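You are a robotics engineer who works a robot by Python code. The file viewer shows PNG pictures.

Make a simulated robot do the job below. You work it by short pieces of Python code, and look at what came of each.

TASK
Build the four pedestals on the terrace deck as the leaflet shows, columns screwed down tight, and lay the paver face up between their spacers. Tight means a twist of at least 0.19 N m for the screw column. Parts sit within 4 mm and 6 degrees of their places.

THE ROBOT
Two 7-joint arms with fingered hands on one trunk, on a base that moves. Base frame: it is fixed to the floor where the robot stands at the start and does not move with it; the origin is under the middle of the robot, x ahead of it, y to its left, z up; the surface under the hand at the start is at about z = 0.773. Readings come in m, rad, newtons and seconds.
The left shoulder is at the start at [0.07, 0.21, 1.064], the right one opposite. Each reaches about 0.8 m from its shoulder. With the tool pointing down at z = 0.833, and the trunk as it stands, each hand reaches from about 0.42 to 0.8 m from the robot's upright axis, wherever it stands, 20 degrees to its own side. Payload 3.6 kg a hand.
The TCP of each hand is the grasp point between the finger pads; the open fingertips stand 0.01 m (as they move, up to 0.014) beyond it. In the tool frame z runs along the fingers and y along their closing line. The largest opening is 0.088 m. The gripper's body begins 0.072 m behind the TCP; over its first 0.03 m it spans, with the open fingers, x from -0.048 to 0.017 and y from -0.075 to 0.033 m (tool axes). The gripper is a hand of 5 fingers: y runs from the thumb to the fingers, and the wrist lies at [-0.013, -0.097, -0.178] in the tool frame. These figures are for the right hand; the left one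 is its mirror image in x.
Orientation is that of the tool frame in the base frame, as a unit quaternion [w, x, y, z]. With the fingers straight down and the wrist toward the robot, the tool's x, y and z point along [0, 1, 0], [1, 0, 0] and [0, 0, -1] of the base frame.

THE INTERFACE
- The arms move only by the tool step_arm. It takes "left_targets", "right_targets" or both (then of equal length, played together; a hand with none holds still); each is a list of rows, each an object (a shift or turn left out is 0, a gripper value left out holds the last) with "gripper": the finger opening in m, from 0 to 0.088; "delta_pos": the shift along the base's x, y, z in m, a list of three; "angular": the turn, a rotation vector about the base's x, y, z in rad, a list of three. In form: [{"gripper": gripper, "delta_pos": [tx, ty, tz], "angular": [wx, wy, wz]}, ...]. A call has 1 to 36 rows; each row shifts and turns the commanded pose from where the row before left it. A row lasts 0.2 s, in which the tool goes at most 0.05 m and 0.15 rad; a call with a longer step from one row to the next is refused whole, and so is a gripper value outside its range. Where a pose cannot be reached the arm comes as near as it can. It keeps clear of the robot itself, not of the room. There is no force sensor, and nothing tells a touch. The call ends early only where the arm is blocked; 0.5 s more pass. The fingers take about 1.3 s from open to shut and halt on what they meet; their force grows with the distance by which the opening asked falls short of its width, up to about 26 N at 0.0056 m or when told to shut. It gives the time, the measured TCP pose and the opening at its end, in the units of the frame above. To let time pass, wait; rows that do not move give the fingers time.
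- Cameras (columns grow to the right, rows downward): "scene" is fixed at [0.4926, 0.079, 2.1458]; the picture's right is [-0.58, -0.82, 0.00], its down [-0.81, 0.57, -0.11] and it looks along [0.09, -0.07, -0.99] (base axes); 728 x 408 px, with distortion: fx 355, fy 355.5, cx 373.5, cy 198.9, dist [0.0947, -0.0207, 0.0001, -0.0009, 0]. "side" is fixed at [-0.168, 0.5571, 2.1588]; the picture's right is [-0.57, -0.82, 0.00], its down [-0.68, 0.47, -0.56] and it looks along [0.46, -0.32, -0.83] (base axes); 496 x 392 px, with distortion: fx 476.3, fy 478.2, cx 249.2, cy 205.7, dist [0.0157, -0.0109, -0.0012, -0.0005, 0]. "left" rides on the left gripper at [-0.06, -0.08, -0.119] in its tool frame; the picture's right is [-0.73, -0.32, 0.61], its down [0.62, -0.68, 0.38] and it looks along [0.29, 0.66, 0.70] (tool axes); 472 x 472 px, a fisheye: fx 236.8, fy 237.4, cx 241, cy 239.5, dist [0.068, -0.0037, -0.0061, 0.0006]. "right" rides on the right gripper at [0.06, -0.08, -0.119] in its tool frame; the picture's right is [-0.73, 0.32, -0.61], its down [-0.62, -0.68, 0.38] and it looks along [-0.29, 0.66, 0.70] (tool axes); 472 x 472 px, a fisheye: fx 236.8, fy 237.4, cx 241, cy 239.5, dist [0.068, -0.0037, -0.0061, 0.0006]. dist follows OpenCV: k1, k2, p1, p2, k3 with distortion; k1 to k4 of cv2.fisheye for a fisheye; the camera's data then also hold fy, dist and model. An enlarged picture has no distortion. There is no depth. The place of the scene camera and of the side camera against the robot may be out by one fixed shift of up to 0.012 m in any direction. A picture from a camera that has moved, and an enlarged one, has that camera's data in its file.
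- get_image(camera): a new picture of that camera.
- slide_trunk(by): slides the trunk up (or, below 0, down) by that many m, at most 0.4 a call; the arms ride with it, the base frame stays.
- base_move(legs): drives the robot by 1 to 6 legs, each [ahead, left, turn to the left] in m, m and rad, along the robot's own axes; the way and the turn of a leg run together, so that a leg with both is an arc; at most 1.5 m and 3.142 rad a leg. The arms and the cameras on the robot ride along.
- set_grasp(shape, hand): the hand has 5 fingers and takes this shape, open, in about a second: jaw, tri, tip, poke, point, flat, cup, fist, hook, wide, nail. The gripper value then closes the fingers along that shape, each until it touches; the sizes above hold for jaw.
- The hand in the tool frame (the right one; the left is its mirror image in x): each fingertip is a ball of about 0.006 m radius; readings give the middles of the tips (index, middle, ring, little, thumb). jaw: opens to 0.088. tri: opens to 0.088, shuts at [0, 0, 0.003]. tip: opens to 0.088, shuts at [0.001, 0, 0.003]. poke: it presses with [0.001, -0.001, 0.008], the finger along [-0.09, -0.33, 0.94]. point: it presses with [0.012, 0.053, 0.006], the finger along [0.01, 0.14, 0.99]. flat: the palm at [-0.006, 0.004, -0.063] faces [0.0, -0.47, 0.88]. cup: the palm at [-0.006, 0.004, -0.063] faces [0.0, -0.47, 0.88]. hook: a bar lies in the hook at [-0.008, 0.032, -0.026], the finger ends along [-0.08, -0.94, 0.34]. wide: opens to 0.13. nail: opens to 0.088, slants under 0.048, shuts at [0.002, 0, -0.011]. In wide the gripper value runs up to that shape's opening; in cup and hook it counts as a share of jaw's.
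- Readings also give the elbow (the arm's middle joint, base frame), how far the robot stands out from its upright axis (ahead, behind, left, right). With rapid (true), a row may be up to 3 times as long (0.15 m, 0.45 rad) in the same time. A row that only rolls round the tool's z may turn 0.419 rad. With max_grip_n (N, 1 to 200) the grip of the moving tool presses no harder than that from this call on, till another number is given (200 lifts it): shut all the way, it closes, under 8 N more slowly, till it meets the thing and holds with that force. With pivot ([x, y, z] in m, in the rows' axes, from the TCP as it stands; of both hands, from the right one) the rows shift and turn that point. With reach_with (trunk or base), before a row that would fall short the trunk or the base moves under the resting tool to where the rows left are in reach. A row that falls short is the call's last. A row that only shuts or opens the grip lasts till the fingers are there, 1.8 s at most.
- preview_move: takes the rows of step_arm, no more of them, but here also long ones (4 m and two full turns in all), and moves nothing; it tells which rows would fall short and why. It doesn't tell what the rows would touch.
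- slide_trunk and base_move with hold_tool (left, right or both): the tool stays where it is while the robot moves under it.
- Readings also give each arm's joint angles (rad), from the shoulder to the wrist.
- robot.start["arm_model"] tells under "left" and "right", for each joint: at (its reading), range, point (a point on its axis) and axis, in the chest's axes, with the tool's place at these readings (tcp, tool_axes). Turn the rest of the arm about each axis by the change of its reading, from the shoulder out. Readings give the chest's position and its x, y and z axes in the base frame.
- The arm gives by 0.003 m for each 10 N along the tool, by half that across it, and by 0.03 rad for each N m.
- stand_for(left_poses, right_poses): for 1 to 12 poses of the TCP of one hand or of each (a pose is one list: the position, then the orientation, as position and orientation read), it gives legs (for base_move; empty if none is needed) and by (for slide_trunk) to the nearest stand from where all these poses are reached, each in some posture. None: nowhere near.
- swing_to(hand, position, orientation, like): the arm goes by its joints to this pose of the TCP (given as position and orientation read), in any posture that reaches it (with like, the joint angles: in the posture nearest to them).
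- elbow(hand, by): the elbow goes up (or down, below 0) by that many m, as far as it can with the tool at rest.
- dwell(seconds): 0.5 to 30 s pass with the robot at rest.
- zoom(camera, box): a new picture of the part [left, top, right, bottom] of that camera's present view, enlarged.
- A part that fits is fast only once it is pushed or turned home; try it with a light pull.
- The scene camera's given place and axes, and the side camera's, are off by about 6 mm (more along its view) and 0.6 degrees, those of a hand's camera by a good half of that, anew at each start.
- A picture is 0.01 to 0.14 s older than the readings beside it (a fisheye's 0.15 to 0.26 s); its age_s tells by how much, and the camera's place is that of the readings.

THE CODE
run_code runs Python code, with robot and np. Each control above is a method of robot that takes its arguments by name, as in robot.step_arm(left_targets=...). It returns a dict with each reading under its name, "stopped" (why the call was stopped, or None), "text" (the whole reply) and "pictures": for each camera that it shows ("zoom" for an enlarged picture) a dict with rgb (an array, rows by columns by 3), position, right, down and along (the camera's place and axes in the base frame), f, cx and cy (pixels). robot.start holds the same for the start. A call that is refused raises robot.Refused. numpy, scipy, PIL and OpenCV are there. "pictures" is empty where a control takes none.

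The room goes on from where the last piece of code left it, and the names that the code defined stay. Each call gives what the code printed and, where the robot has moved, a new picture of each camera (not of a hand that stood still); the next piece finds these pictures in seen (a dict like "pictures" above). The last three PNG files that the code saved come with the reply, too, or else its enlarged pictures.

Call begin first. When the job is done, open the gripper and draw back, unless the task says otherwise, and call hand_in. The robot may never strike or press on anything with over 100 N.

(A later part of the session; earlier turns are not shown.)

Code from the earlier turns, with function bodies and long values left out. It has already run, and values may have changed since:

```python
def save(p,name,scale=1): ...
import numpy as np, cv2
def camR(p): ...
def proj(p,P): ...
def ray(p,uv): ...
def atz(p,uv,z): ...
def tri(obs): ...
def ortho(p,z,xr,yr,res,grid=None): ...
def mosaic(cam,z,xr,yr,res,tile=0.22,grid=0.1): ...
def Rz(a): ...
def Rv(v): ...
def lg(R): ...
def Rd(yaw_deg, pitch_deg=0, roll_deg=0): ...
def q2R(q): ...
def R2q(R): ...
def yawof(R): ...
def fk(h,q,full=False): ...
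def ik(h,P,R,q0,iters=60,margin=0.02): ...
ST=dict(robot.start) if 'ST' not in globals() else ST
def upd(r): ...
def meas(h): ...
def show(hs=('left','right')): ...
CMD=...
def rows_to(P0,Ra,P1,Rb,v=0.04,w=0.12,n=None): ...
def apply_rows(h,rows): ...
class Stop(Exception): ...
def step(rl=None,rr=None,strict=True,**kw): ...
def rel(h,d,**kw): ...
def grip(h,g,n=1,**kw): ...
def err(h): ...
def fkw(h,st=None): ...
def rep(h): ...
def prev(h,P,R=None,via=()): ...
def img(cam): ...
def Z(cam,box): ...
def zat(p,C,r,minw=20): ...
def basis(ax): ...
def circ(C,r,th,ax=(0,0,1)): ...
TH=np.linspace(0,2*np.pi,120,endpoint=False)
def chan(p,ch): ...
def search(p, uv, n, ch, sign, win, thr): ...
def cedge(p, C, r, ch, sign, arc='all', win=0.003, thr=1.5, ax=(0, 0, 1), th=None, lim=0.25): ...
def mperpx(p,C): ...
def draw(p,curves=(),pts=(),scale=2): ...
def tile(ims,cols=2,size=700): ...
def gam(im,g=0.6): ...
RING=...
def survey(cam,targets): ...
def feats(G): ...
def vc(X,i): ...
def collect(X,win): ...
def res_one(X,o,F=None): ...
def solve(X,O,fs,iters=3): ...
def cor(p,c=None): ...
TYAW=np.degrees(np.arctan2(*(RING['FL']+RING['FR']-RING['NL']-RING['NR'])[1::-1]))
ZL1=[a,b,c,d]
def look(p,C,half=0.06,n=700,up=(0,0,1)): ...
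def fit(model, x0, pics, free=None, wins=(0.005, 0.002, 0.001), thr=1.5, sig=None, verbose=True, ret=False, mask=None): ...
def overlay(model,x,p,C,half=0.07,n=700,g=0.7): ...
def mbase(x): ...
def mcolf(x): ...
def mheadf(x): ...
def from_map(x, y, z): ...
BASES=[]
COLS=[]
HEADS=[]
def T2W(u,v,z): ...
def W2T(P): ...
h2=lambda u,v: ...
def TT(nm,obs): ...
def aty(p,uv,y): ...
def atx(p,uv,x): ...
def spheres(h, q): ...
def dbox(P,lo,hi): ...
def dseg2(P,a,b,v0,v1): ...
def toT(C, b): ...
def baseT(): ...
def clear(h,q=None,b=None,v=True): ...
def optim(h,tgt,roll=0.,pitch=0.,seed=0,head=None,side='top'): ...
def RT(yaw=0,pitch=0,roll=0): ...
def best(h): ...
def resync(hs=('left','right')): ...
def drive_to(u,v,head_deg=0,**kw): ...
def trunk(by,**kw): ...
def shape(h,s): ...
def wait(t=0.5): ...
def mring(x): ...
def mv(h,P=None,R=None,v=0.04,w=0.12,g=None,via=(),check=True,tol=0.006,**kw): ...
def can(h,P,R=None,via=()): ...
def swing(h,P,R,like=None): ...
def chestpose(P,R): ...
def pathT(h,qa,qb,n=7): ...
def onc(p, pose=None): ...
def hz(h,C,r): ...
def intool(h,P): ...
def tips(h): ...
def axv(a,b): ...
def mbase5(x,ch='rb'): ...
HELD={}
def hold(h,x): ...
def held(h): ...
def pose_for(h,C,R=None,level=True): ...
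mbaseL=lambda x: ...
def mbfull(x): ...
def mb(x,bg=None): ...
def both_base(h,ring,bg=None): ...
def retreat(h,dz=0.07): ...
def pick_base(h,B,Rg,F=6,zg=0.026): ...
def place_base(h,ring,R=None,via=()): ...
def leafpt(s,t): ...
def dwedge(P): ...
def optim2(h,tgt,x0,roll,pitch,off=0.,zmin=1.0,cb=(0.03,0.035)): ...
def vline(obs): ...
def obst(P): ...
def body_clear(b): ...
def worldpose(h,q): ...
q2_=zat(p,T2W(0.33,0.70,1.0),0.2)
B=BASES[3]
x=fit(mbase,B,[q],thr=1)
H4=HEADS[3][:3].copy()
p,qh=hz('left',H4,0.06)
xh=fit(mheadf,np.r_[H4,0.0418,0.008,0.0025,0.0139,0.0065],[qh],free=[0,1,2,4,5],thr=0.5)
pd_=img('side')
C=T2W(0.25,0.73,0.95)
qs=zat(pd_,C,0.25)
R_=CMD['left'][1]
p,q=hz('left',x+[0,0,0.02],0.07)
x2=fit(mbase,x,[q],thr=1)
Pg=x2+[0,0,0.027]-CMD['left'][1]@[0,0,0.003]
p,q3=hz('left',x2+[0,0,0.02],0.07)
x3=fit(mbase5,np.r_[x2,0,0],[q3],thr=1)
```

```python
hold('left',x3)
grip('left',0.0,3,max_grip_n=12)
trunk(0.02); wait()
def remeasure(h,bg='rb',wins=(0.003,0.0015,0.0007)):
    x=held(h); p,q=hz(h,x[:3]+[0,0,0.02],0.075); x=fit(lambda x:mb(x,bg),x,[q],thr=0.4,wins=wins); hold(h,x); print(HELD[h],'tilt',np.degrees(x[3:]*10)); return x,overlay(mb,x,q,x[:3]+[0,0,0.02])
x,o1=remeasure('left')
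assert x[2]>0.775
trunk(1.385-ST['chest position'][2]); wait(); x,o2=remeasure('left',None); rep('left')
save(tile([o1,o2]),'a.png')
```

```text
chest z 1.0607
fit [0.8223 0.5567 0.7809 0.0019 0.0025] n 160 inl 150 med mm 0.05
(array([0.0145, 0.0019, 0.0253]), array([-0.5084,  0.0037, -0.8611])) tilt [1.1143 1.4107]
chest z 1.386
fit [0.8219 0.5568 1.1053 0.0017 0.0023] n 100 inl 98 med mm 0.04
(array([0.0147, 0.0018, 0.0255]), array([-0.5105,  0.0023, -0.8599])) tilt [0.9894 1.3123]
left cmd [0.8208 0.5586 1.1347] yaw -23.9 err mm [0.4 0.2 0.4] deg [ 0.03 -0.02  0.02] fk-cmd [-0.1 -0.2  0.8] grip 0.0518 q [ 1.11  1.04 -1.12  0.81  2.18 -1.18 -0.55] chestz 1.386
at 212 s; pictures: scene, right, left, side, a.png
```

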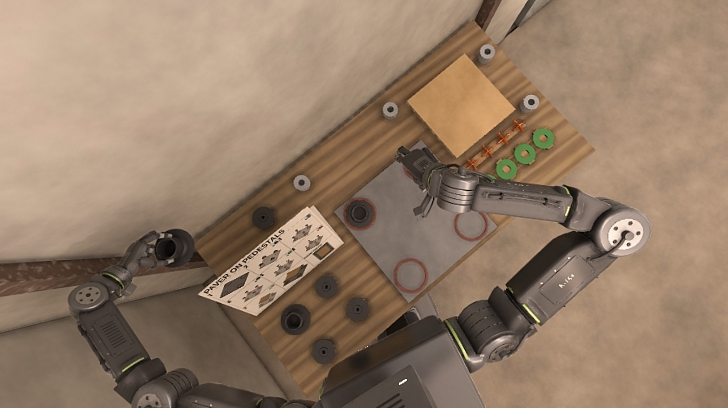

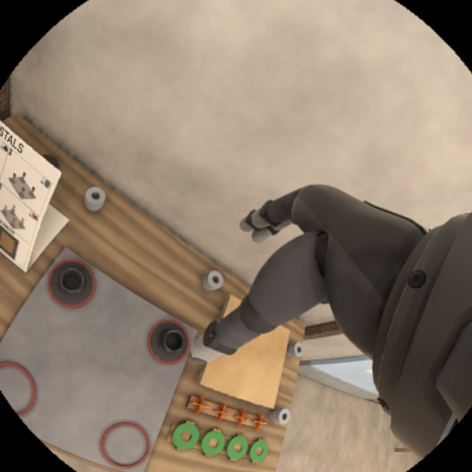

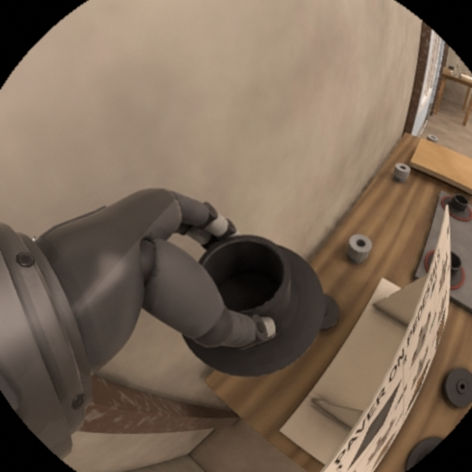

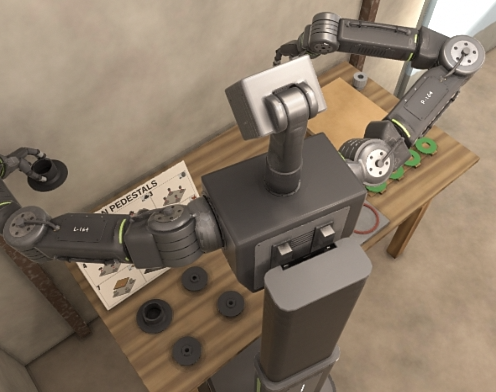

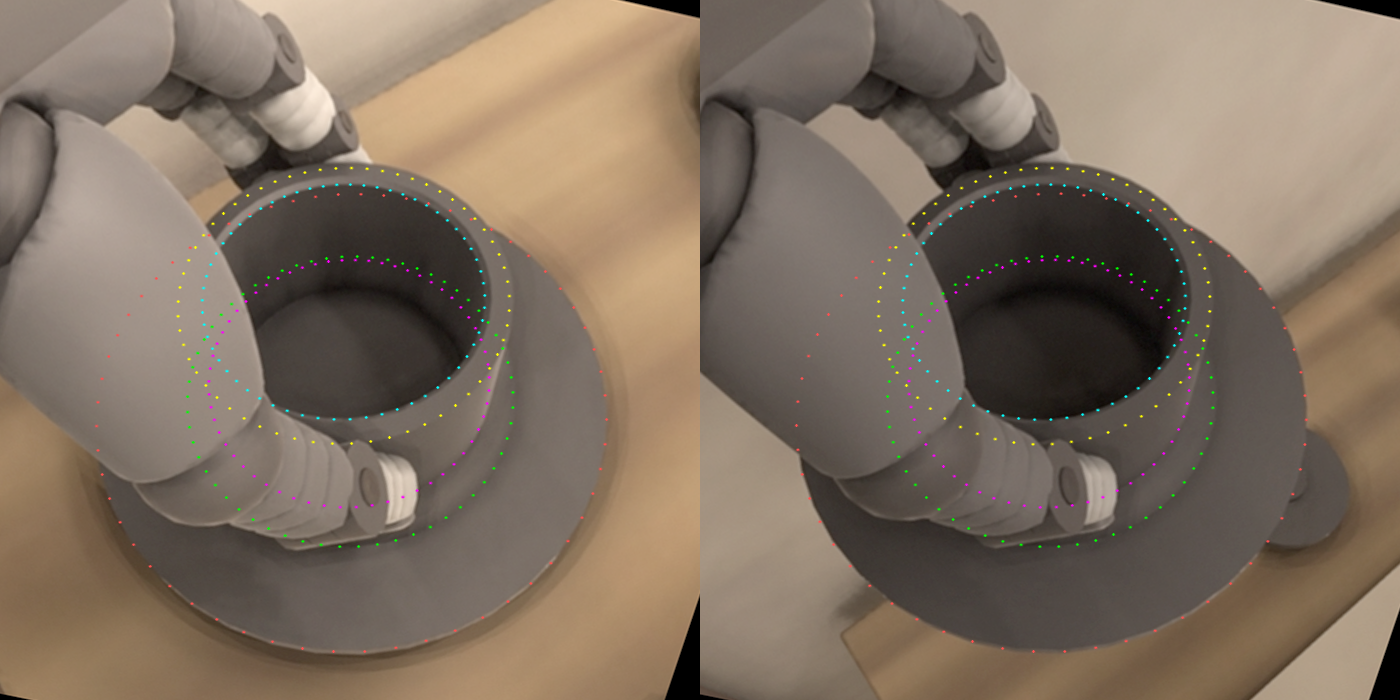

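```python
drive_to(-0.62,0.28,-13.8)
drive_to(-0.64,-0.15,0)
print(W2T(CMD['left'][0]),W2T(CMD['right'][0]))
x,o=remeasure('left',None)
Rp=Rz(np.radians(-25)+np.radians(TYAW)-np.radians(yawof(CMD['left'][1])))@CMD['left'][1]
b=baseT()
for cz in (1.06,1.15,1.25):
    P_,R_=pose_for('left',RING['NR']+[0,0,1.386-cz],Rp); print(cz,can('left',P_,R_))
```

```text
base now [-0.6191  0.2808] head -13.80 z 1.3868
base now [-0.6361 -0.1412] head 0.48 z 1.3862
[-0.0697  0.3059  1.1349] [-0.1917 -0.3686  1.32  ]
fit [ 0.3938  0.1994  1.1047 -0.0006  0.0045] n 94 inl 89 med mm 0.04
(array([0.0147, 0.003 , 0.0264]), array([-0.4987, -0.0173, -0.8666])) tilt [-0.3203  2.593 ]
1.06 True
1.15 True
1.25 True
at 218 s; pictures: scene, right, left, side, 484_zoom.png
```

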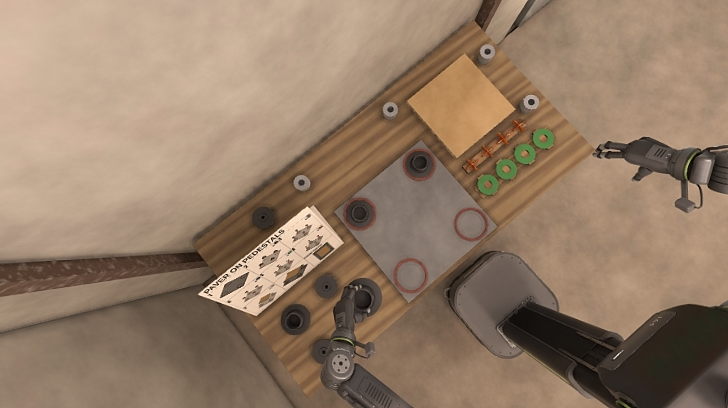

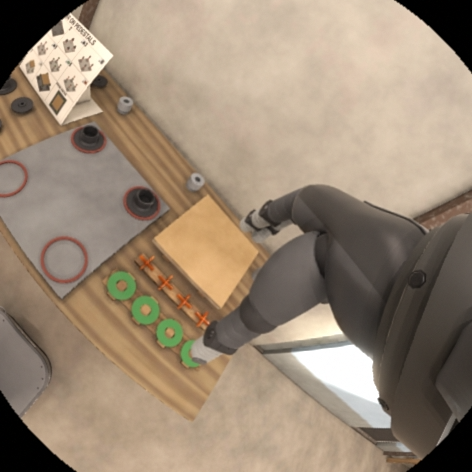

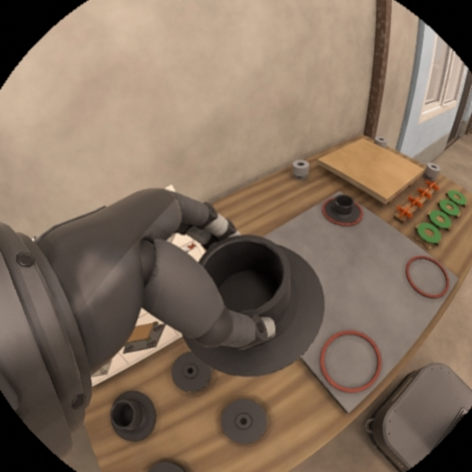

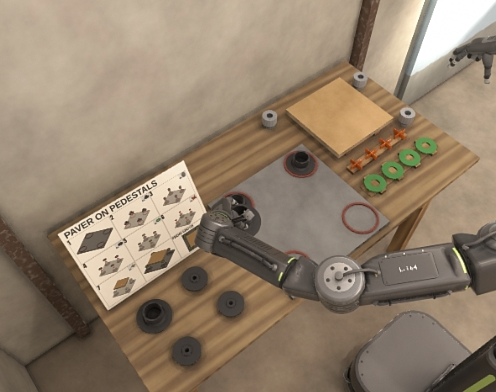

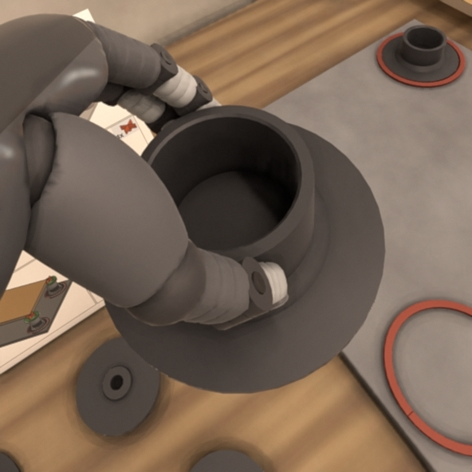

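```python
trunk(1.16-ST['chest position'][2])
mv('left',*pose_for('left',RING['NR']+[0,0.06,0.09],Rp)); wait(); rep('left')
p,q=hz('left',RING['NR'],0.08); r=fit(mring,RING['NR'],[p,q],thr=4,wins=(0.008,0.003,0.001)); print((r-RING['NR'])*1000)
grip('left',0.0,2,max_grip_n=6)
place_base('left',r,Rp)
```

```text
chest z 1.1627
left cmd [ 0.3421 -0.2005  0.9004] yaw -20.6 err mm [-2.  -1.  -0.7] deg [ 0.04 -0.37  0.16] fk-cmd [-1.2  0.2 -1.6] grip 0.0508 q [ 1.14  0.84 -1.4   1.92  1.22 -0.73  0.82] chestz 1.1601
fit [ 0.3448 -0.2611  0.7809] n 169 inl 166 med mm 0.10
[0.5741 0.575  0.7787]
left cmd [ 0.3426 -0.2599  0.8272] yaw -20.6 err mm [-1.2 -0.7 -0.8] deg [ 0.1   0.07 -0.05] fk-cmd [-3.  1. -1.] grip 0.0526 q [ 1.03  0.64 -1.46  1.78  0.97 -0.66  0.96] chestz 1.1594
fit [ 0.3431 -0.2609  0.7976  0.0036  0.0013] n 109 inl 106 med mm 0.06
fit [ 0.3458 -0.2616  0.7807] n 58 inl 58 med mm 0.05
base-ring mm [-2.71  0.65 16.95] tilt [2.06 0.73] ring-map [ 1.07 -0.43 -0.23] intool [0.014  0.0013 0.026 ]
fit [ 0.3461 -0.2618  0.787  -0.0005  0.0006] n 119 inl 116 med mm 0.05
fit [ 0.3456 -0.2623  0.7804] n 77 inl 76 med mm 0.05
base-ring mm [0.48 0.51 6.56] tilt [-0.28  0.32] ring-map [-0.21 -0.73 -0.26] intool [0.0141 0.0017 0.0262]
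fit [ 0.3459 -0.2618  0.779  -0.0016 -0.0009] n 113 inl 110 med mm 0.07
fit [ 0.3451 -0.2621  0.7795] n 93 inl 90 med mm 0.08
base-ring mm [ 0.78  0.31 -0.53] tilt [-0.9  -0.54] ring-map [-0.51  0.18 -0.88] intool [0.0145 0.0017 0.0259]
fit [ 0.3457 -0.2619  0.7795 -0.0011 -0.0011] n 121 inl 118 med mm 0.07
fit [ 0.3451 -0.2621  0.78  ] n 92 inl 88 med mm 0.05
base-ring mm [ 0.59  0.21 -0.46] tilt [-0.64 -0.64] ring-map [-0.02  0.02  0.47] intool [0.0141 0.0016 0.0255]
at 235 s; pictures: scene, right, left, side, a.png
```

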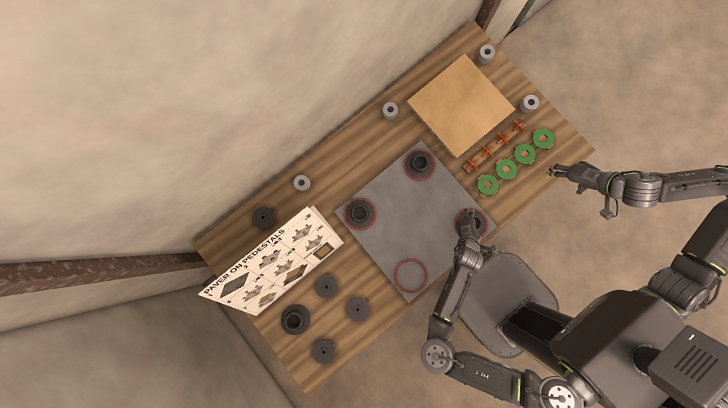

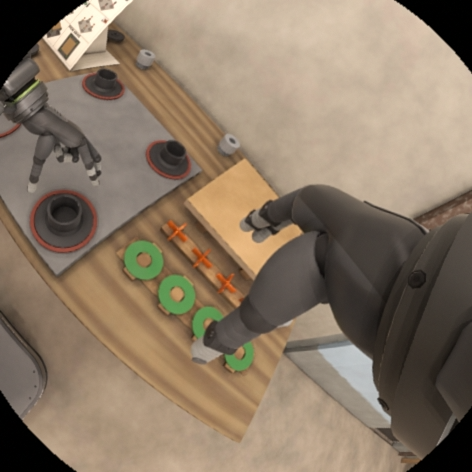

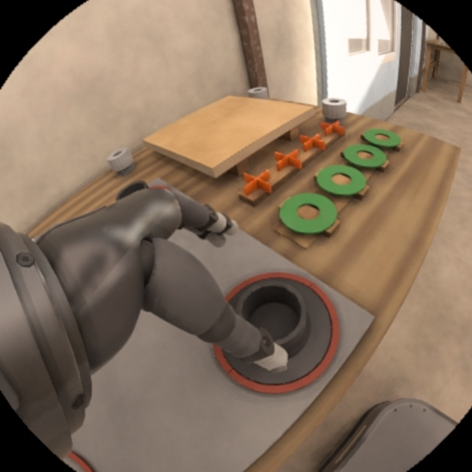

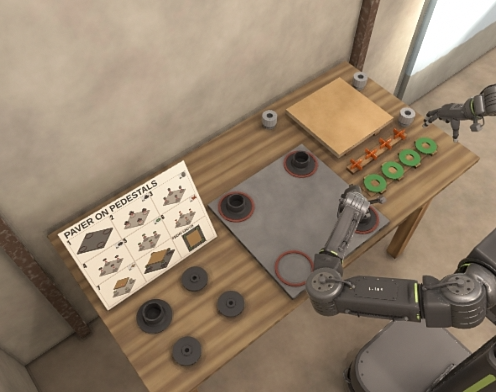

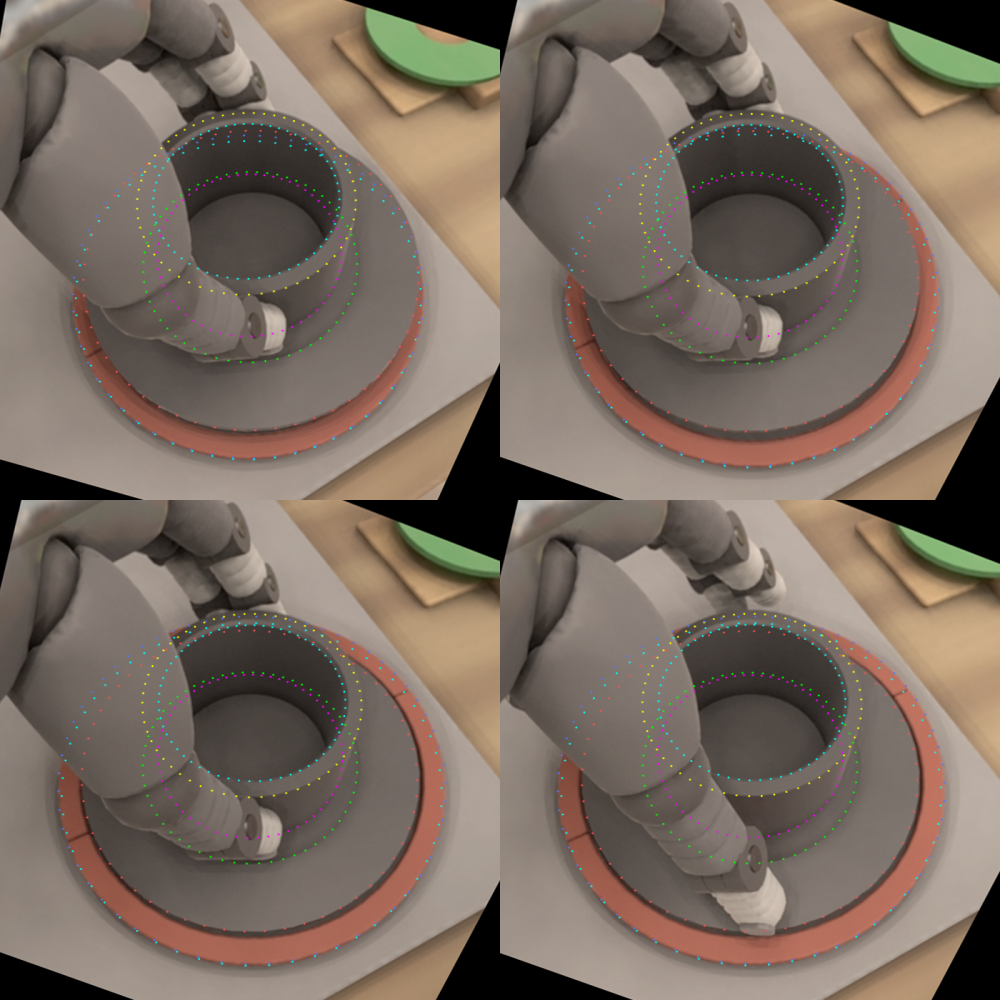

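```python
mv('left',T2W(-0.13,0.0,0.95),RT(-10),via=[(CMD['left'][0]+[0,0,0.04],None)]); rep('left')
drive_to(-0.60,0.2,0)
B=BASES[2]
o=pick_base('left',B,RT(5)); save(o,'a.png'); print(clear('left'))
```

```text
left cmd [ 0.3547 -0.1081  0.95  ] yaw -5.6 err mm [-3.  -1.1 -2.1] deg [0.02 0.32 0.07] fk-cmd [-2.7 -0.4 -2.9] grip 0.0881 q [ 1.41  0.89 -1.48  2.1   0.89 -1.27  1.11] chestz 1.1563
base now [-0.5998  0.197 ] head -0.25 z 1.1572
left cmd [0.4409 0.4886 0.835 ] yaw 9.4 err mm [-0.2  0.9 -0.7] deg [-0.17  0.15 -0.17] fk-cmd [-0.3  2.2 -1.1] grip 0.0881 q [ 1.23  1.07 -1.54  1.4   1.06 -0.72  0.66] chestz 1.1561
fit [0.4414 0.4872 0.7623] n 138 inl 132 med mm 0.06
seen-map [ 0.5324 -1.3657 -0.0462]
0.054 [[-0.007, 0.0318, 0.0022], [0.007, 0.0314, 0.0028], [-0.0002, -0.0329, 0.0024]]
left cmd [0.4414 0.4872 0.8383] yaw 9.4 err mm [0.9 1.4 0.6] deg [-0.25  0.06 -0.09] fk-cmd [-0.3  1.3  0.1] grip 0.0539 q [ 1.21  1.07 -1.5   1.42  1.05 -0.74  0.65] chestz 1.1561
fit [ 0.4413  0.4884  0.8112 -0.0008 -0.0027] n 127 inl 125 med mm 0.06
fit [ 0.441   0.4881  0.811  -0.0004 -0.0022] n 175 inl 174 med mm 0.06
(array([ 0.001 , -0.0003,  0.0274]), array([-0.0209, -0.0079, -0.9998]))
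{'leaf': (0.072, 'tips'), 'wall': (0.42, 'fing'), 'lwall': (0.365, 'elbow'), 'post': (0.407, 'fing')}
at 249 s; pictures: scene, right, left, side, a.png
```

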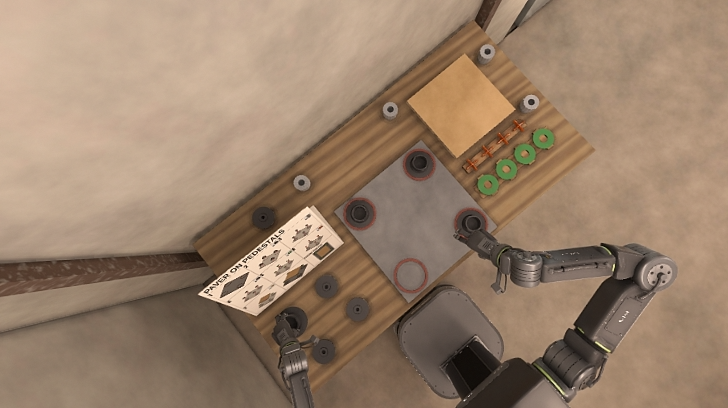

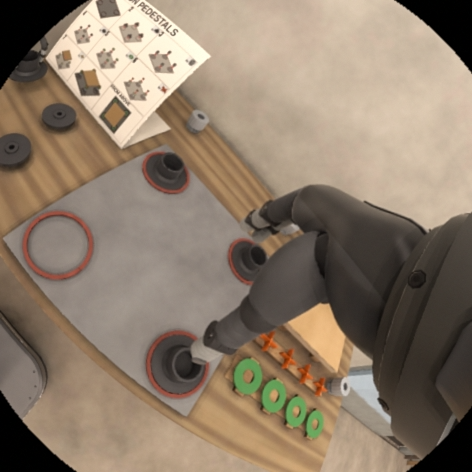

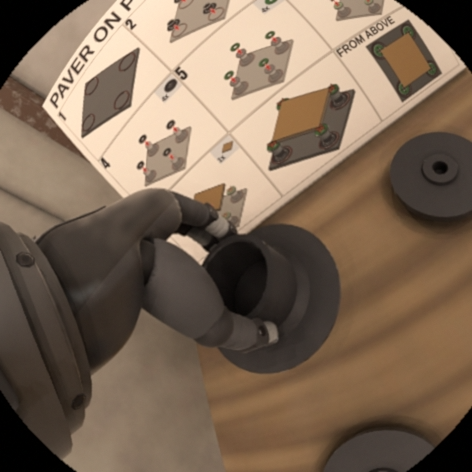

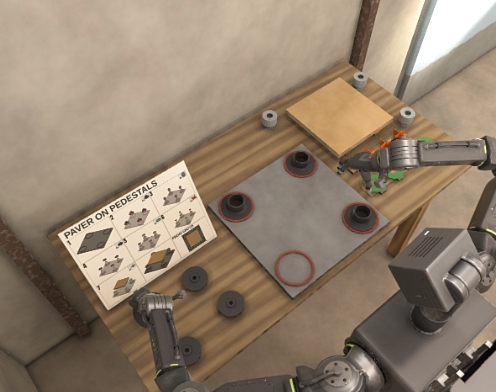

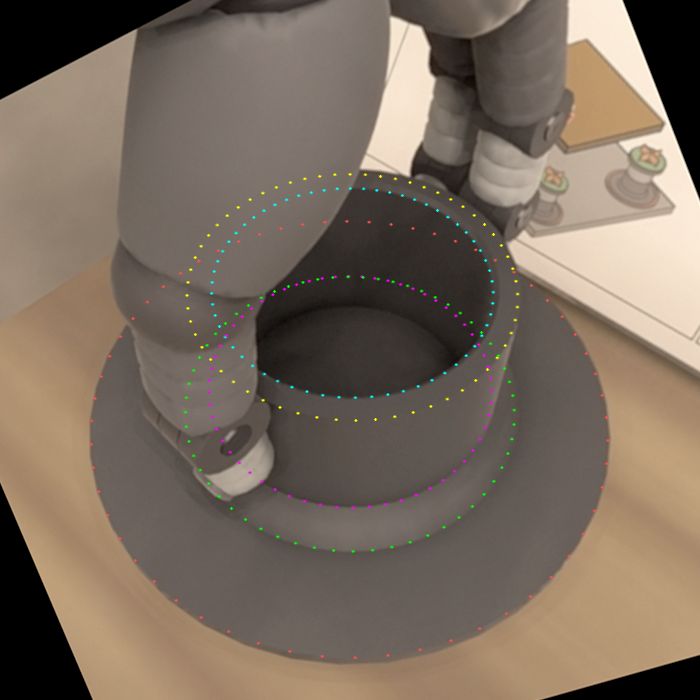

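```python
rel('left',[0,0,0.02])
place_base('left',RING['NL'],RT(-20))
mv('left',T2W(-0.12,0.36,0.95),RT(-10)); wait()
ps=img('scene'); pd=img('side'); ims=[]; BP={}
for k,c in RING.items():
    qs=[zat(ps,c,0.08),zat(pd,c,0.08)]
    x=fit(mb,np.r_[c,0,0],qs,thr=0.4,wins=(0.002,0.001),verbose=False); r=fit(mring,c,qs,thr=4,wins=(0.002,0.001),verbose=False); BP[k]=c+np.r_[(x[:3]-r)[:2],0]
    print(k,((x[:3]-r)*1000).round(1),np.degrees(x[3:]*10).round(1),((r-c)*1000).round(1)); ims.append(look(qs[1],c,0.08,350))
save(tile(ims,4,350),'b.png')
```

```text
left cmd [0.3211 0.0416 0.8235] yaw -15.6 err mm [-0.1  0.6  0.9] deg [-0.    0.04  0.22] fk-cmd [-1.1  2.   1.7] grip 0.0534 q [ 1.35  0.34 -1.84  1.92  0.59 -1.21  1.52] chestz 1.1549
fit [0.3203 0.0412 0.796  0.0016 0.0019] n 130 inl 129 med mm 0.04
fit [0.3205 0.0414 0.7786] n 65 inl 65 med mm 0.05
base-ring mm [-0.19 -0.16 17.38] tilt [0.93 1.09] ring-map [-0.19 -0.75 -1.54] intool [-0.     -0.0004  0.0275]
fit [ 0.3205  0.0417  0.7852 -0.0001  0.0001] n 139 inl 139 med mm 0.08
fit [0.3197 0.0411 0.7801] n 87 inl 87 med mm 0.05
base-ring mm [0.81 0.59 5.1 ] tilt [-0.06  0.04] ring-map [-0.79 -0.29  1.53] intool [ 0.0003 -0.0005  0.0274]
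fit [ 0.3198  0.0411  0.7789  0.0005 -0.    ] n 142 inl 141 med mm 0.05
fit [0.3202 0.0405 0.7794] n 85 inl 73 med mm 0.09
base-ring mm [-0.37  0.62 -0.44] tilt [ 0.29 -0.02] ring-map [ 0.45 -0.58 -0.76] intool [ 0.0003 -0.0004  0.0271]
fit [ 0.3196  0.0411  0.7798  0.0005 -0.    ] n 153 inl 152 med mm 0.06
fit [0.32   0.0405 0.7801] n 82 inl 71 med mm 0.08
base-ring mm [-0.4   0.66 -0.35] tilt [ 0.26 -0.03] ring-map [-0.21 -0.02  0.78] intool [ 0.0003 -0.0007  0.0262]
FL [-0.7 -0.1 -0.4] [-0.2 -0.1] [-0.2  0.1  0.3]
FR [0.3 0.4 0.5] [0.1 0.6] [ 0.1 -0.  -0.2]
NL [-0.  -0.5 -2.9] [0.2 0.6] [0.  0.2 1. ]
NR [0.1 0.7 0.9] [0.1 0. ] [ 0.1 -0.2 -0.5]
at 278 s; pictures: scene, left, side, a.png, b.png
```

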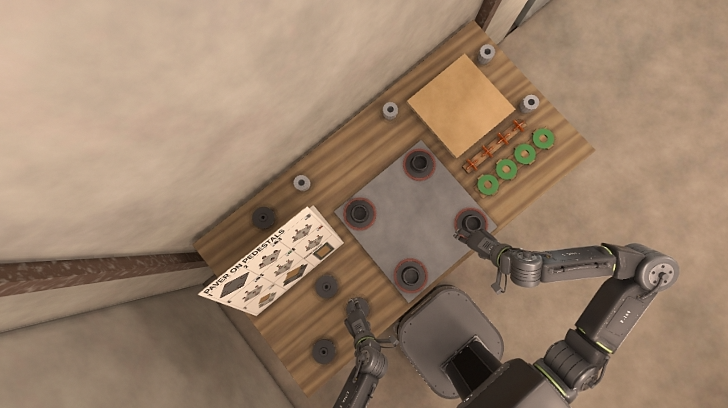

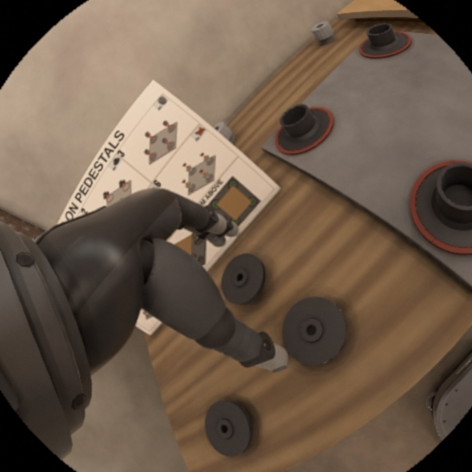

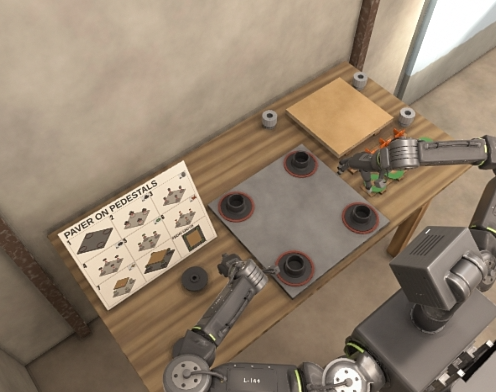

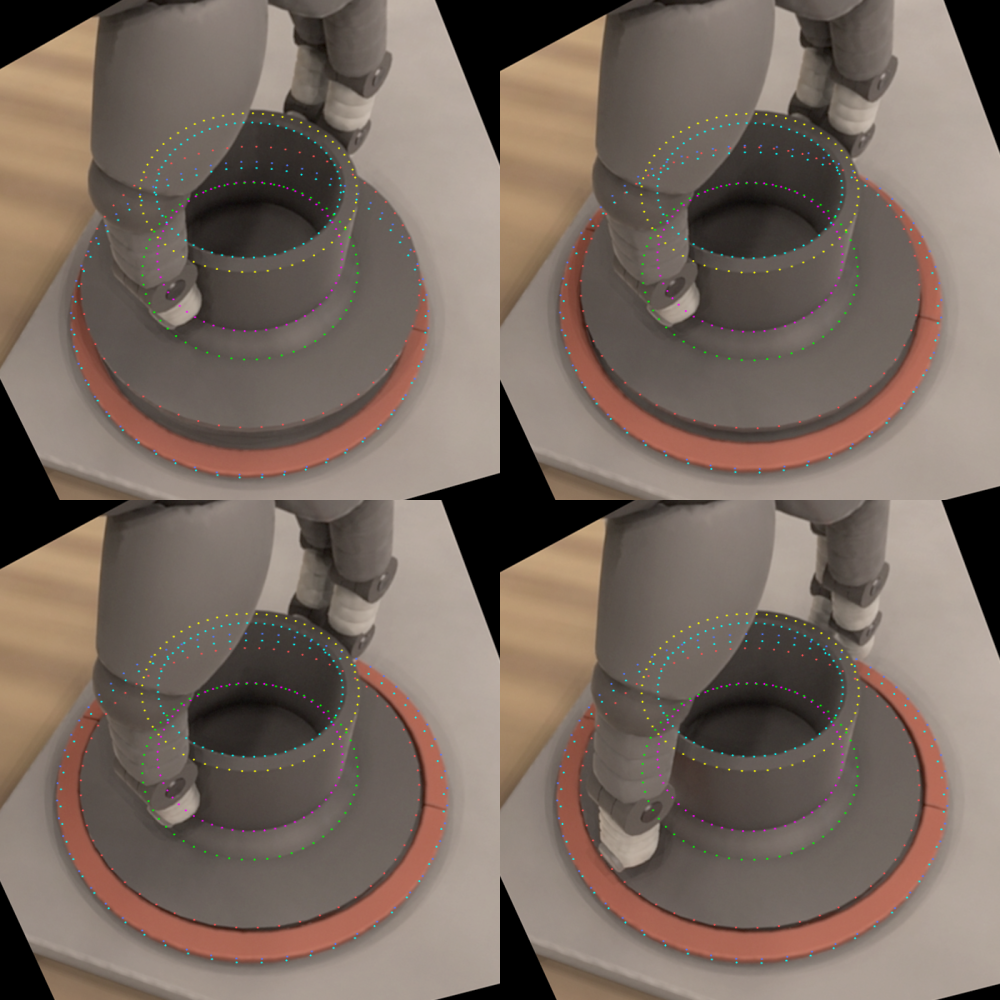

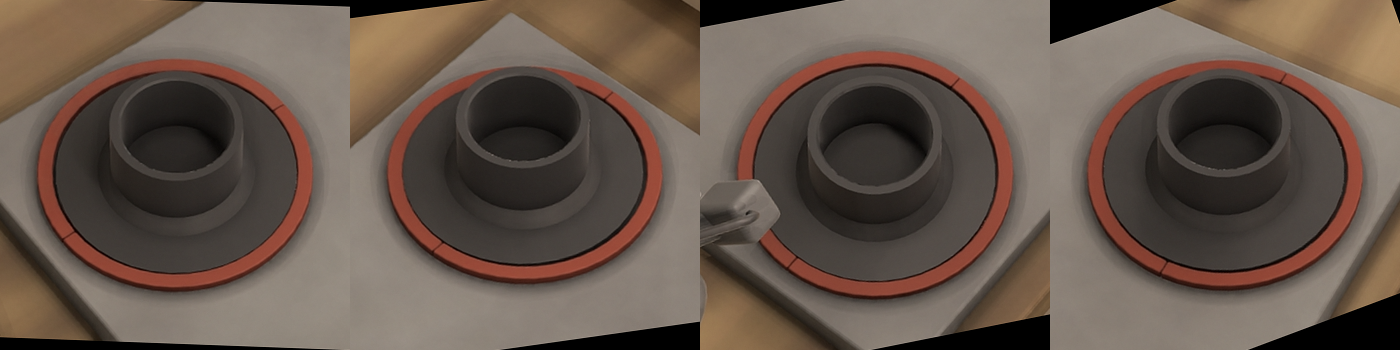

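```python
b=baseT()
mv('left',T2W(b[0]+0.44,b[1]+0.22,1.08),RT(-10)); rep('left')
mv('right',T2W(b[0]+0.46,b[1]-0.2,1.05),RT(10)); rep('right')
drive_to(-0.36,-0.05,0); print(clear('left'))
trunk(1.10-ST['chest position'][2]); print(clear('left'),W2T(CMD['left'][0]),W2T(CMD['right'][0]))
C=COLS[1][:3].copy(); Rg=RT(10)
print(can('right',C+[0,0,0.04],Rg,via=[(C+[0,0,0.13],Rg)]))
mv('right',C+[0,0,0.09],Rg,via=[(C+[-0.03,0,0.16],Rg)],v=0.03); wait(); rep('right'); print(clear('right'))
p,q=hz('right',C+[0,0,0.03],0.055)
xc,O_,rs=fit(mcolf,[*C,0.053,0.029,0.0124,0.0235],[q],free=[0,1,2,3,5,6],sig=[.003,.003,.0005,.001,1,.001,.001],wins=(0.003,0.002,0.001),thr=0.5,ret=True)
save(tile([overlay(mcolf,xc,q,C+[0,0,0.03],0.05),look(q,C+[0,0,0.03],0.05)]),'a.png')
```

```text
left cmd [0.2929 0.3071 1.08  ] yaw -5.6 err mm [-0.2  1.5 -0.2] deg [-0.09 -0.24 -0.17] fk-cmd [-1.   1.1 -0.2] grip 0.0816 q [ 2.    1.25 -1.69  2.32  1.35 -1.29  0.95] chestz 1.166
right cmd [ 0.3452 -0.1101  1.05  ] yaw 14.4 err mm [1.3 1.9 0.7] deg [-0.02  0.16 -0.2 ] fk-cmd [0.7 3.5 1.2] grip 0.0863 q [ 2.22  1.09 -2.06  2.26  1.3  -1.11  1.08] chestz 1.1612
base now [-0.3577 -0.0501] head 0.18 z 1.1613
{'leaf': (0.146, 'tips'), 'wall': (0.337, 'fing'), 'lwall': (0.587, 'elbow'), 'post': (0.632, 'fore')}
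chest z 1.1005
{'leaf': (0.119, 'fing'), 'wall': (0.338, 'fing'), 'lwall': (0.587, 'elbow'), 'post': (0.633, 'fore')} [0.0801 0.1738 1.0186] [ 0.1039 -0.2446  0.989 ]
True
right cmd [ 0.8871 -0.2673  0.8525] yaw 14.4 err mm [2.  1.6 0.2] deg [-0.18  0.14 -0.2 ] fk-cmd [-0.2  0.8  0.6] grip 0.0863 q [ 1.55  0.23 -1.9   0.6   1.67 -0.74  0.27] chestz 1.0959
{'leaf': (0.403, 'cam'), 'wall': (0.029, 'fing'), 'lwall': (1.222, 'cam'), 'post': (0.93, 'cam')}
fit [ 0.8864 -0.2691  0.7643  0.0507  0.029   0.0123  0.0245] n 194 inl 177 med mm 0.07
at 295 s; pictures: scene, right, left, side, a.png
```

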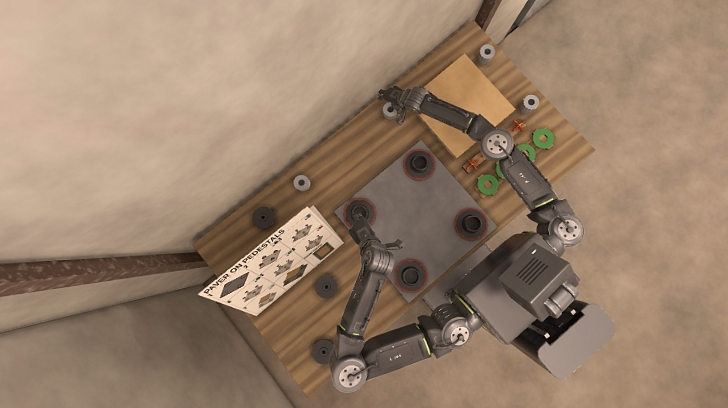

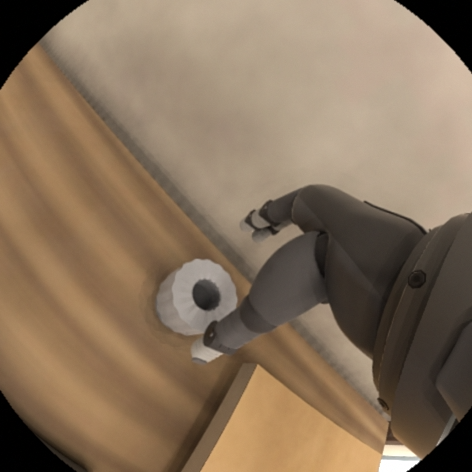

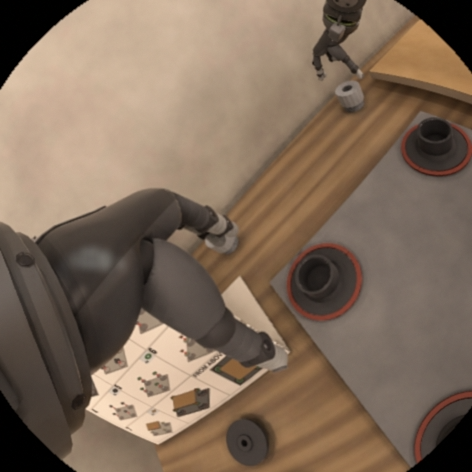

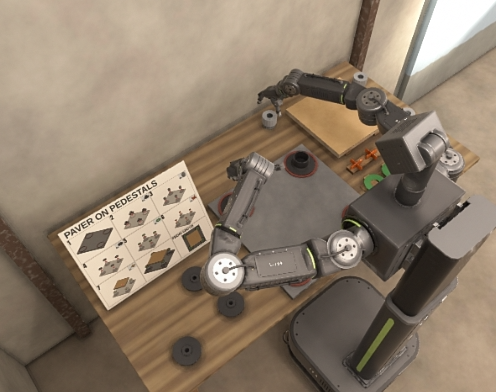

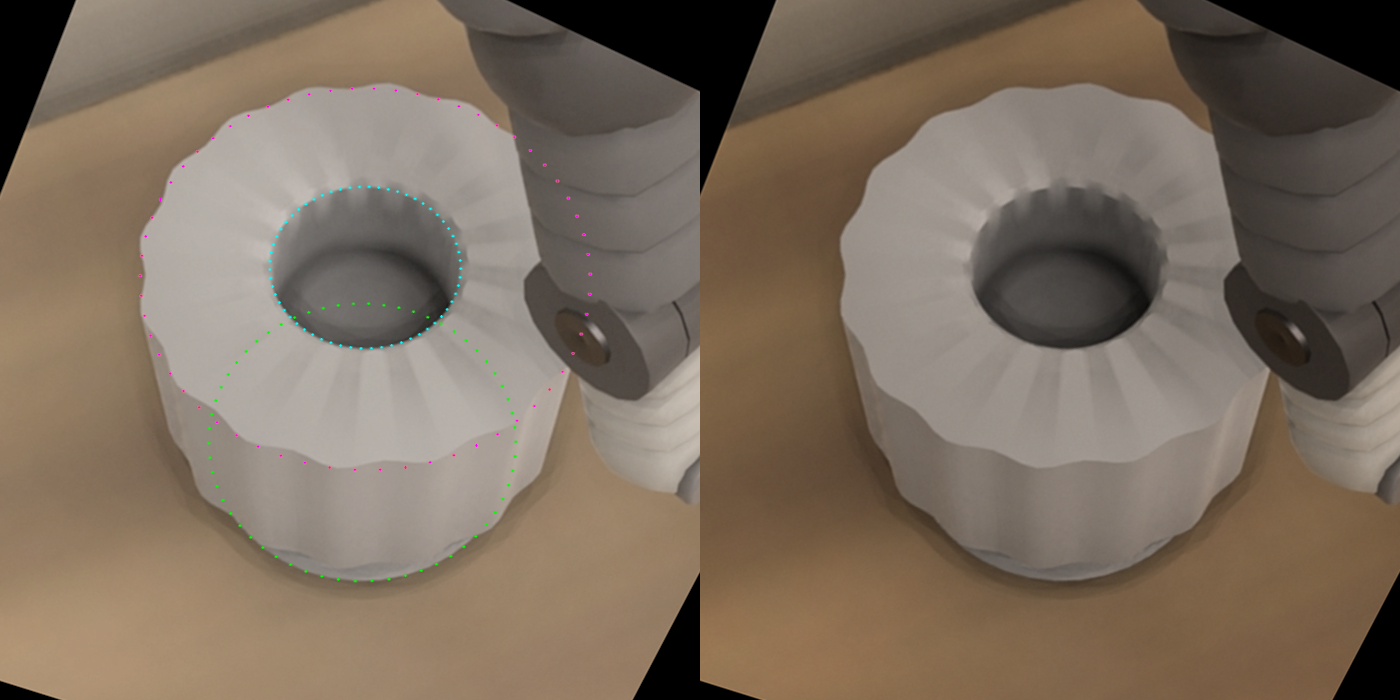

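```python
lib12=r'''
def circ(C,r,th,ax=(0,0,1)):
    e1,e2,_=basis(ax); rr=r(th)[:,None] if callable(r) else r
    return np.asarray(C,float)+rr*(np.outer(np.cos(th),e1)+np.outer(np.sin(th),e2))
TH2=np.linspace(0,2*np.pi,240,endpoint=False)
def cedge(p,C,r,ch,sign,arc='all',win=0.003,thr=1.5,ax=(0,0,1),th=None,lim=0.25):
    th=(TH2 if callable(r) else TH) if th is None else th
    C=np.asarray(C,float); P=circ(C,r,th,ax); rad=P-C; rad/=np.linalg.norm(rad,axis=1,keepdims=True); axn=basis(ax)[2]
    v=p['position']-P; v=v-np.outer(v@axn,axn); c=(v*rad).sum(1)/(np.linalg.norm(v,axis=1)+1e-9)
    sel={'all':c>-2,'near':c>lim,'far':c<-lim}[arc]; th=th[sel]; P=P[sel]; rad=rad[sel]
    if len(th)==0: return th,np.zeros((0,2)),np.zeros((0,2)),1
    uv=proj(p,P); t=proj(p,circ(C,r,th+1e-3,ax))-uv; t/=np.linalg.norm(t,axis=1,keepdims=True); n=np.c_[t[:,1],-t[:,0]]
    o=proj(p,P+rad*1e-4)-uv; n*=np.sign((o*n).sum(1))[:,None]
    mpp=mperpx(p,C)
    m,ok,g=search(p,uv,n,ch,sign,max(2,win/mpp),thr)
    return th[ok],m[ok],n[ok],mpp
'''
open('lib12.py','w').write(lib12); exec(lib12)
def flutes(p,Ctop,ax=(0,0,1),N=None,chs=(('log',-1,'near'),('log',0,'far'))):
    T_=[];R_=[]; e1,e2,a=basis(ax)
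    for ch,sg,arc in chs:
        th,m,n,mpp=cedge(p,Ctop,0.029,ch,sg,arc,0.0016,thr=0.4,ax=ax,th=TH2,lim=0.1)
        D=ray(p,m); P=p['position']+D*(((Ctop-p['position'])@a)/(D@a))[:,None]-Ctop
        T_+=list(np.arctan2(P@e2,P@e1)); R_+=list(np.linalg.norm(P,axis=1))
    T_=np.array(T_);R_=np.array(R_); out=[]
    for n_ in ([N] if N else range(12,26)):
        A=np.c_[np.ones_like(T_),np.cos(T_),np.sin(T_),np.cos(n_*T_),np.sin(n_*T_)]; w=np.ones(len(T_))
        for it in range(5):
            c=np.linalg.lstsq(A*w[:,None],R_*w,rcond=None)[0]; w=1/(1+((A@c-R_)/0.0004)**2)
        out.append((n_,c[0],np.hypot(c[3],c[4]),np.arctan2(c[4],c[3])/n_))
    return out
for o in flutes(q,xc[:3]+[0,0,xc[3]]): print(np.round(o,5))
```

```text
[12.      0.0289  0.0002  0.0809]
[13.      0.0289  0.0001  0.1234]
[14.      0.029   0.0003 -0.0887]
[15.      0.0289  0.0003 -0.206 ]
[16.      0.029   0.0005 -0.1069]
[17.      0.029   0.0004 -0.076 ]
[18.      0.029   0.0003 -0.1142]
[19.      0.0289  0.0001  0.0741]
[20.      0.0289  0.0001  0.0212]
[21.      0.0289  0.0001  0.1104]
[22.      0.0289  0.0001 -0.0759]
[23.      0.0289  0.0001 -0.06  ]
[24.      0.0289  0.0001  0.0335]
[25.      0.0289  0.0001  0.0799]
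at 295 s; pictures: none, as the robot has not moved
```

```python
def mcol(x,Hk=0.035,Ht=0.051,rt=0.0245,low=True,far='log'):
    C=np.array(x[:3]); ax=axv(x[3]*10,x[4]*10); ph=x[5]*100
    rf=lambda th:0.029+0.00055*np.cos(16*(th-ph))
    F=[(C,0.0123,'log',1,'all',ax),(C,rf,'log',-1,'near',ax),(C,rf,far,0,'far',ax),(C-ax*Hk,rf,'log',0,'near',ax)]
    if low: F.append((C-ax*Ht,rt,'log',0,'near',ax))
    return F
x0=np.r_[xc[:2],xc[2]+xc[3],0,0,-0.1069/100]
xx=fit(lambda x:mcol(x,x[6],x[7]),np.r_[x0,0.035,0.051],[q],free=[0,1,2,5,6,7],wins=(0.0015,0.0007),thr=0.5)
qq=ZL1[2]
xx2=fit(lambda x:mcol(x,x[6],x[7],x[8]),np.r_[COLS[1][:2],0.8153,0,0,xx[5],0.035,0.051,0.0245],[qq],free=[0,1,2,5,6,7,8],wins=(0.002,0.001),thr=0.5)
save(tile([overlay(lambda x:mcol(x,x[6],x[7]),xx,q,C+[0,0,0.03],0.05),overlay(lambda x:mcol(x,x[6],x[7],x[8]),xx2,qq,C+[0,0,0.03],0.04)]),'a.png')
```

```text
fit [ 0.887  -0.2694  0.8149  0.      0.     -0.001   0.038   0.0522] n 273 inl 254 med mm 0.04
fit [ 0.8885 -0.2684  0.8149  0.      0.     -0.001   0.034   0.052   0.0245] n 409 inl 386 med mm 0.04
at 295 s; pictures: a.png
```

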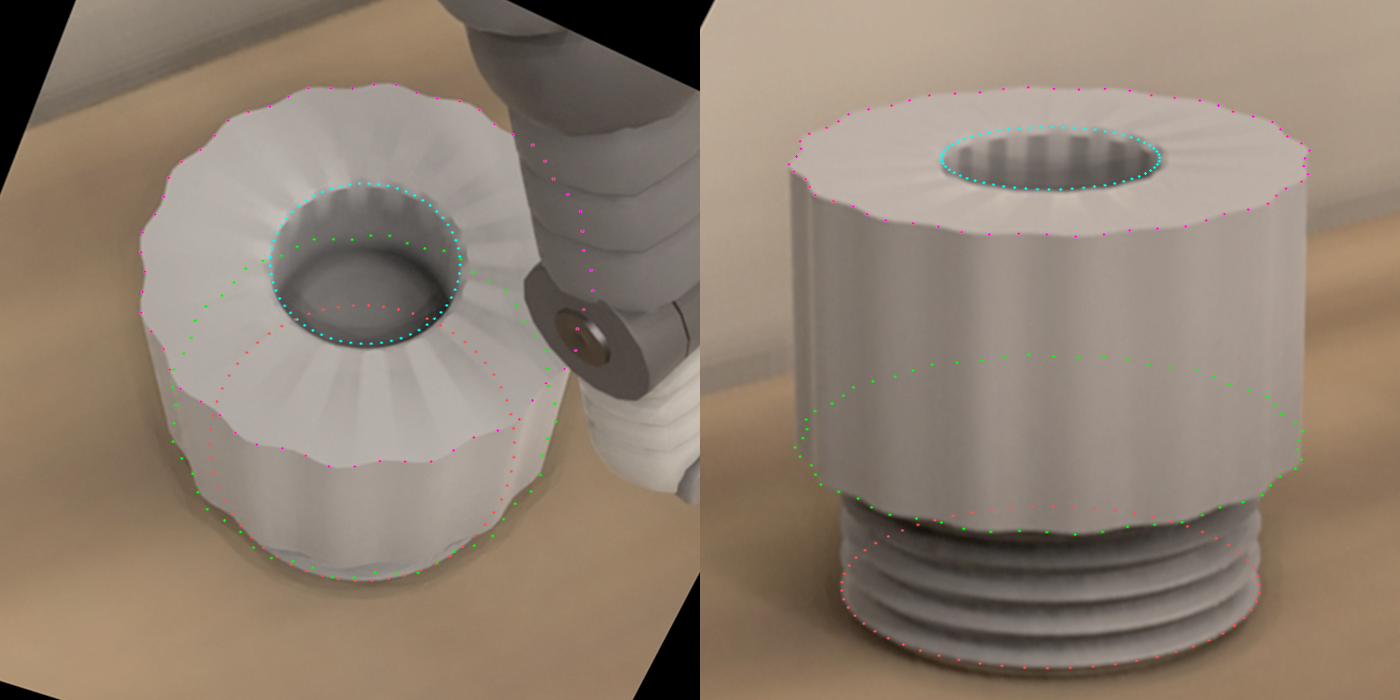

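```python
def mcol(x,low=True,knurl=True):
    C=np.array(x[:3]); ax=axv(x[3]*10,x[4]*10); ph=x[5]*100
    rf=lambda th:0.029+0.00055*np.cos(16*(th-ph))
    F=[(C-ax*0.0008,0.0123,'log',1,'all',ax),(C,rf,'log',-1,'near',ax),(C,rf,'log',0,'far',ax)]
    if knurl: F.append((C-ax*0.034,rf,'log',0,'near',ax))
    if low: F.append((C-ax*0.0518,0.0245,'log',0,'near',ax))
    return F
def fitcol(x,q,low=True,coarse=0.003,free=(0,1,2,3,4,5),verbose=True):
    x=np.array(x[:5],float)
    m0=lambda y:[(y[:3]-axv(x[3]*10,x[4]*10)*0.0008,0.0123,'log',1,'all',axv(x[3]*10,x[4]*10)),(y[:3],0.029,'log',-1,'near',axv(x[3]*10,x[4]*10)),(y[:3],0.029,'log',0,'far',axv(x[3]*10,x[4]*10))]
    x[:3]=fit(m0,x[:3],[q],wins=(coarse,0.0015),thr=0.6,sig=[0.004]*3,verbose=False)
    ph=flutes(q,x[:3],axv(x[3]*10,x[4]*10),16)[0][3]
    x=np.r_[x,ph/100]
    x=fit(lambda y:mcol(y,False,False),x,[q],free=free,wins=(0.001,),thr=0.5,sig=[.003,.003,.003,.003,.003,1],verbose=False)
    return fit(lambda y:mcol(y,low),x,[q],free=free,wins=(0.001,0.0006),thr=0.5,verbose=verbose)
def colheld(h,low=True):
    x=held(h); p,q=hz(h,x[:3]-[0,0,0.025],0.055); x=fitcol(x,q,low); hold(h,x)
    print('in hand',HELD[h][0],'tilt',np.degrees(x[3:5]*10).round(2),'ph %.1f'%np.degrees(x[5]*100))
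    return x,q
def pick_col(h,C,Rg,F=6):
    # C: bottom centre; hand is hovering
    p,q=hz(h,C+[0,0,0.03],0.055); x=fitcol(np.r_[C[:2],0.815,0,0],q,free=(0,1,2,5),coarse=0.005); print('seen-map',(x[:3]-C-[0,0,0.0525])*1000)
    assert np.linalg.norm(x[:3]-C-[0,0,0.0525])<0.008
    mv(h,x[:3]+[0,0,-0.013],Rg,via=[(x[:3]+[0,0,0.025],Rg)],v=0.015); wait()
    grip(h,0.0,4,max_grip_n=F); print(ST[h+'_grip_width'],np.array(ST[h+'_fingertips'])[[0,1,4]].tolist())
    ft=np.array(ST[h+'_fingertips']); yo=((ft[0,1]+ft[1,1])/2+ft[4,1])/2+0.001
    hold(h,np.r_[x[:3]+CMD[h][1][:,1]*yo,0,0])
    rel(h,[0,0,0.04],v=0.015); wait(); rep(h)
    x,q=colheld(h)
    return overlay(mcol,x,q,x[:3]-[0,0,0.025],0.05)
save(pick_col('right',C,Rg),'a.png')
```

```text
fit [ 0.887  -0.2694  0.815   0.      0.     -0.001 ] n 331 inl 331 med mm 0.05
seen-map [-0.0786 -2.1022  0.0157]
0.053 [[0.0077, 0.0332, 0.0033], [-0.007, 0.0334, 0.0034], [-0.0004, -0.0324, 0.0025]]
right cmd [ 0.887  -0.2694  0.842 ] yaw 14.4 err mm [ 0.5  0.4 -0.5] deg [-0.18  0.14 -0.2 ] fk-cmd [-0.5  1.9 -0.5] grip 0.0534 q [ 1.52  0.23 -1.89  0.6   1.66 -0.72  0.27] chestz 1.1003
fit [ 0.8882 -0.269   0.8559 -0.001   0.0005 -0.0009] n 252 inl 252 med mm 0.07
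in hand [ 0.0001  0.0013 -0.0139] tilt [-0.6   0.27] ph -4.9
at 309 s; pictures: scene, right, side, a.png
```

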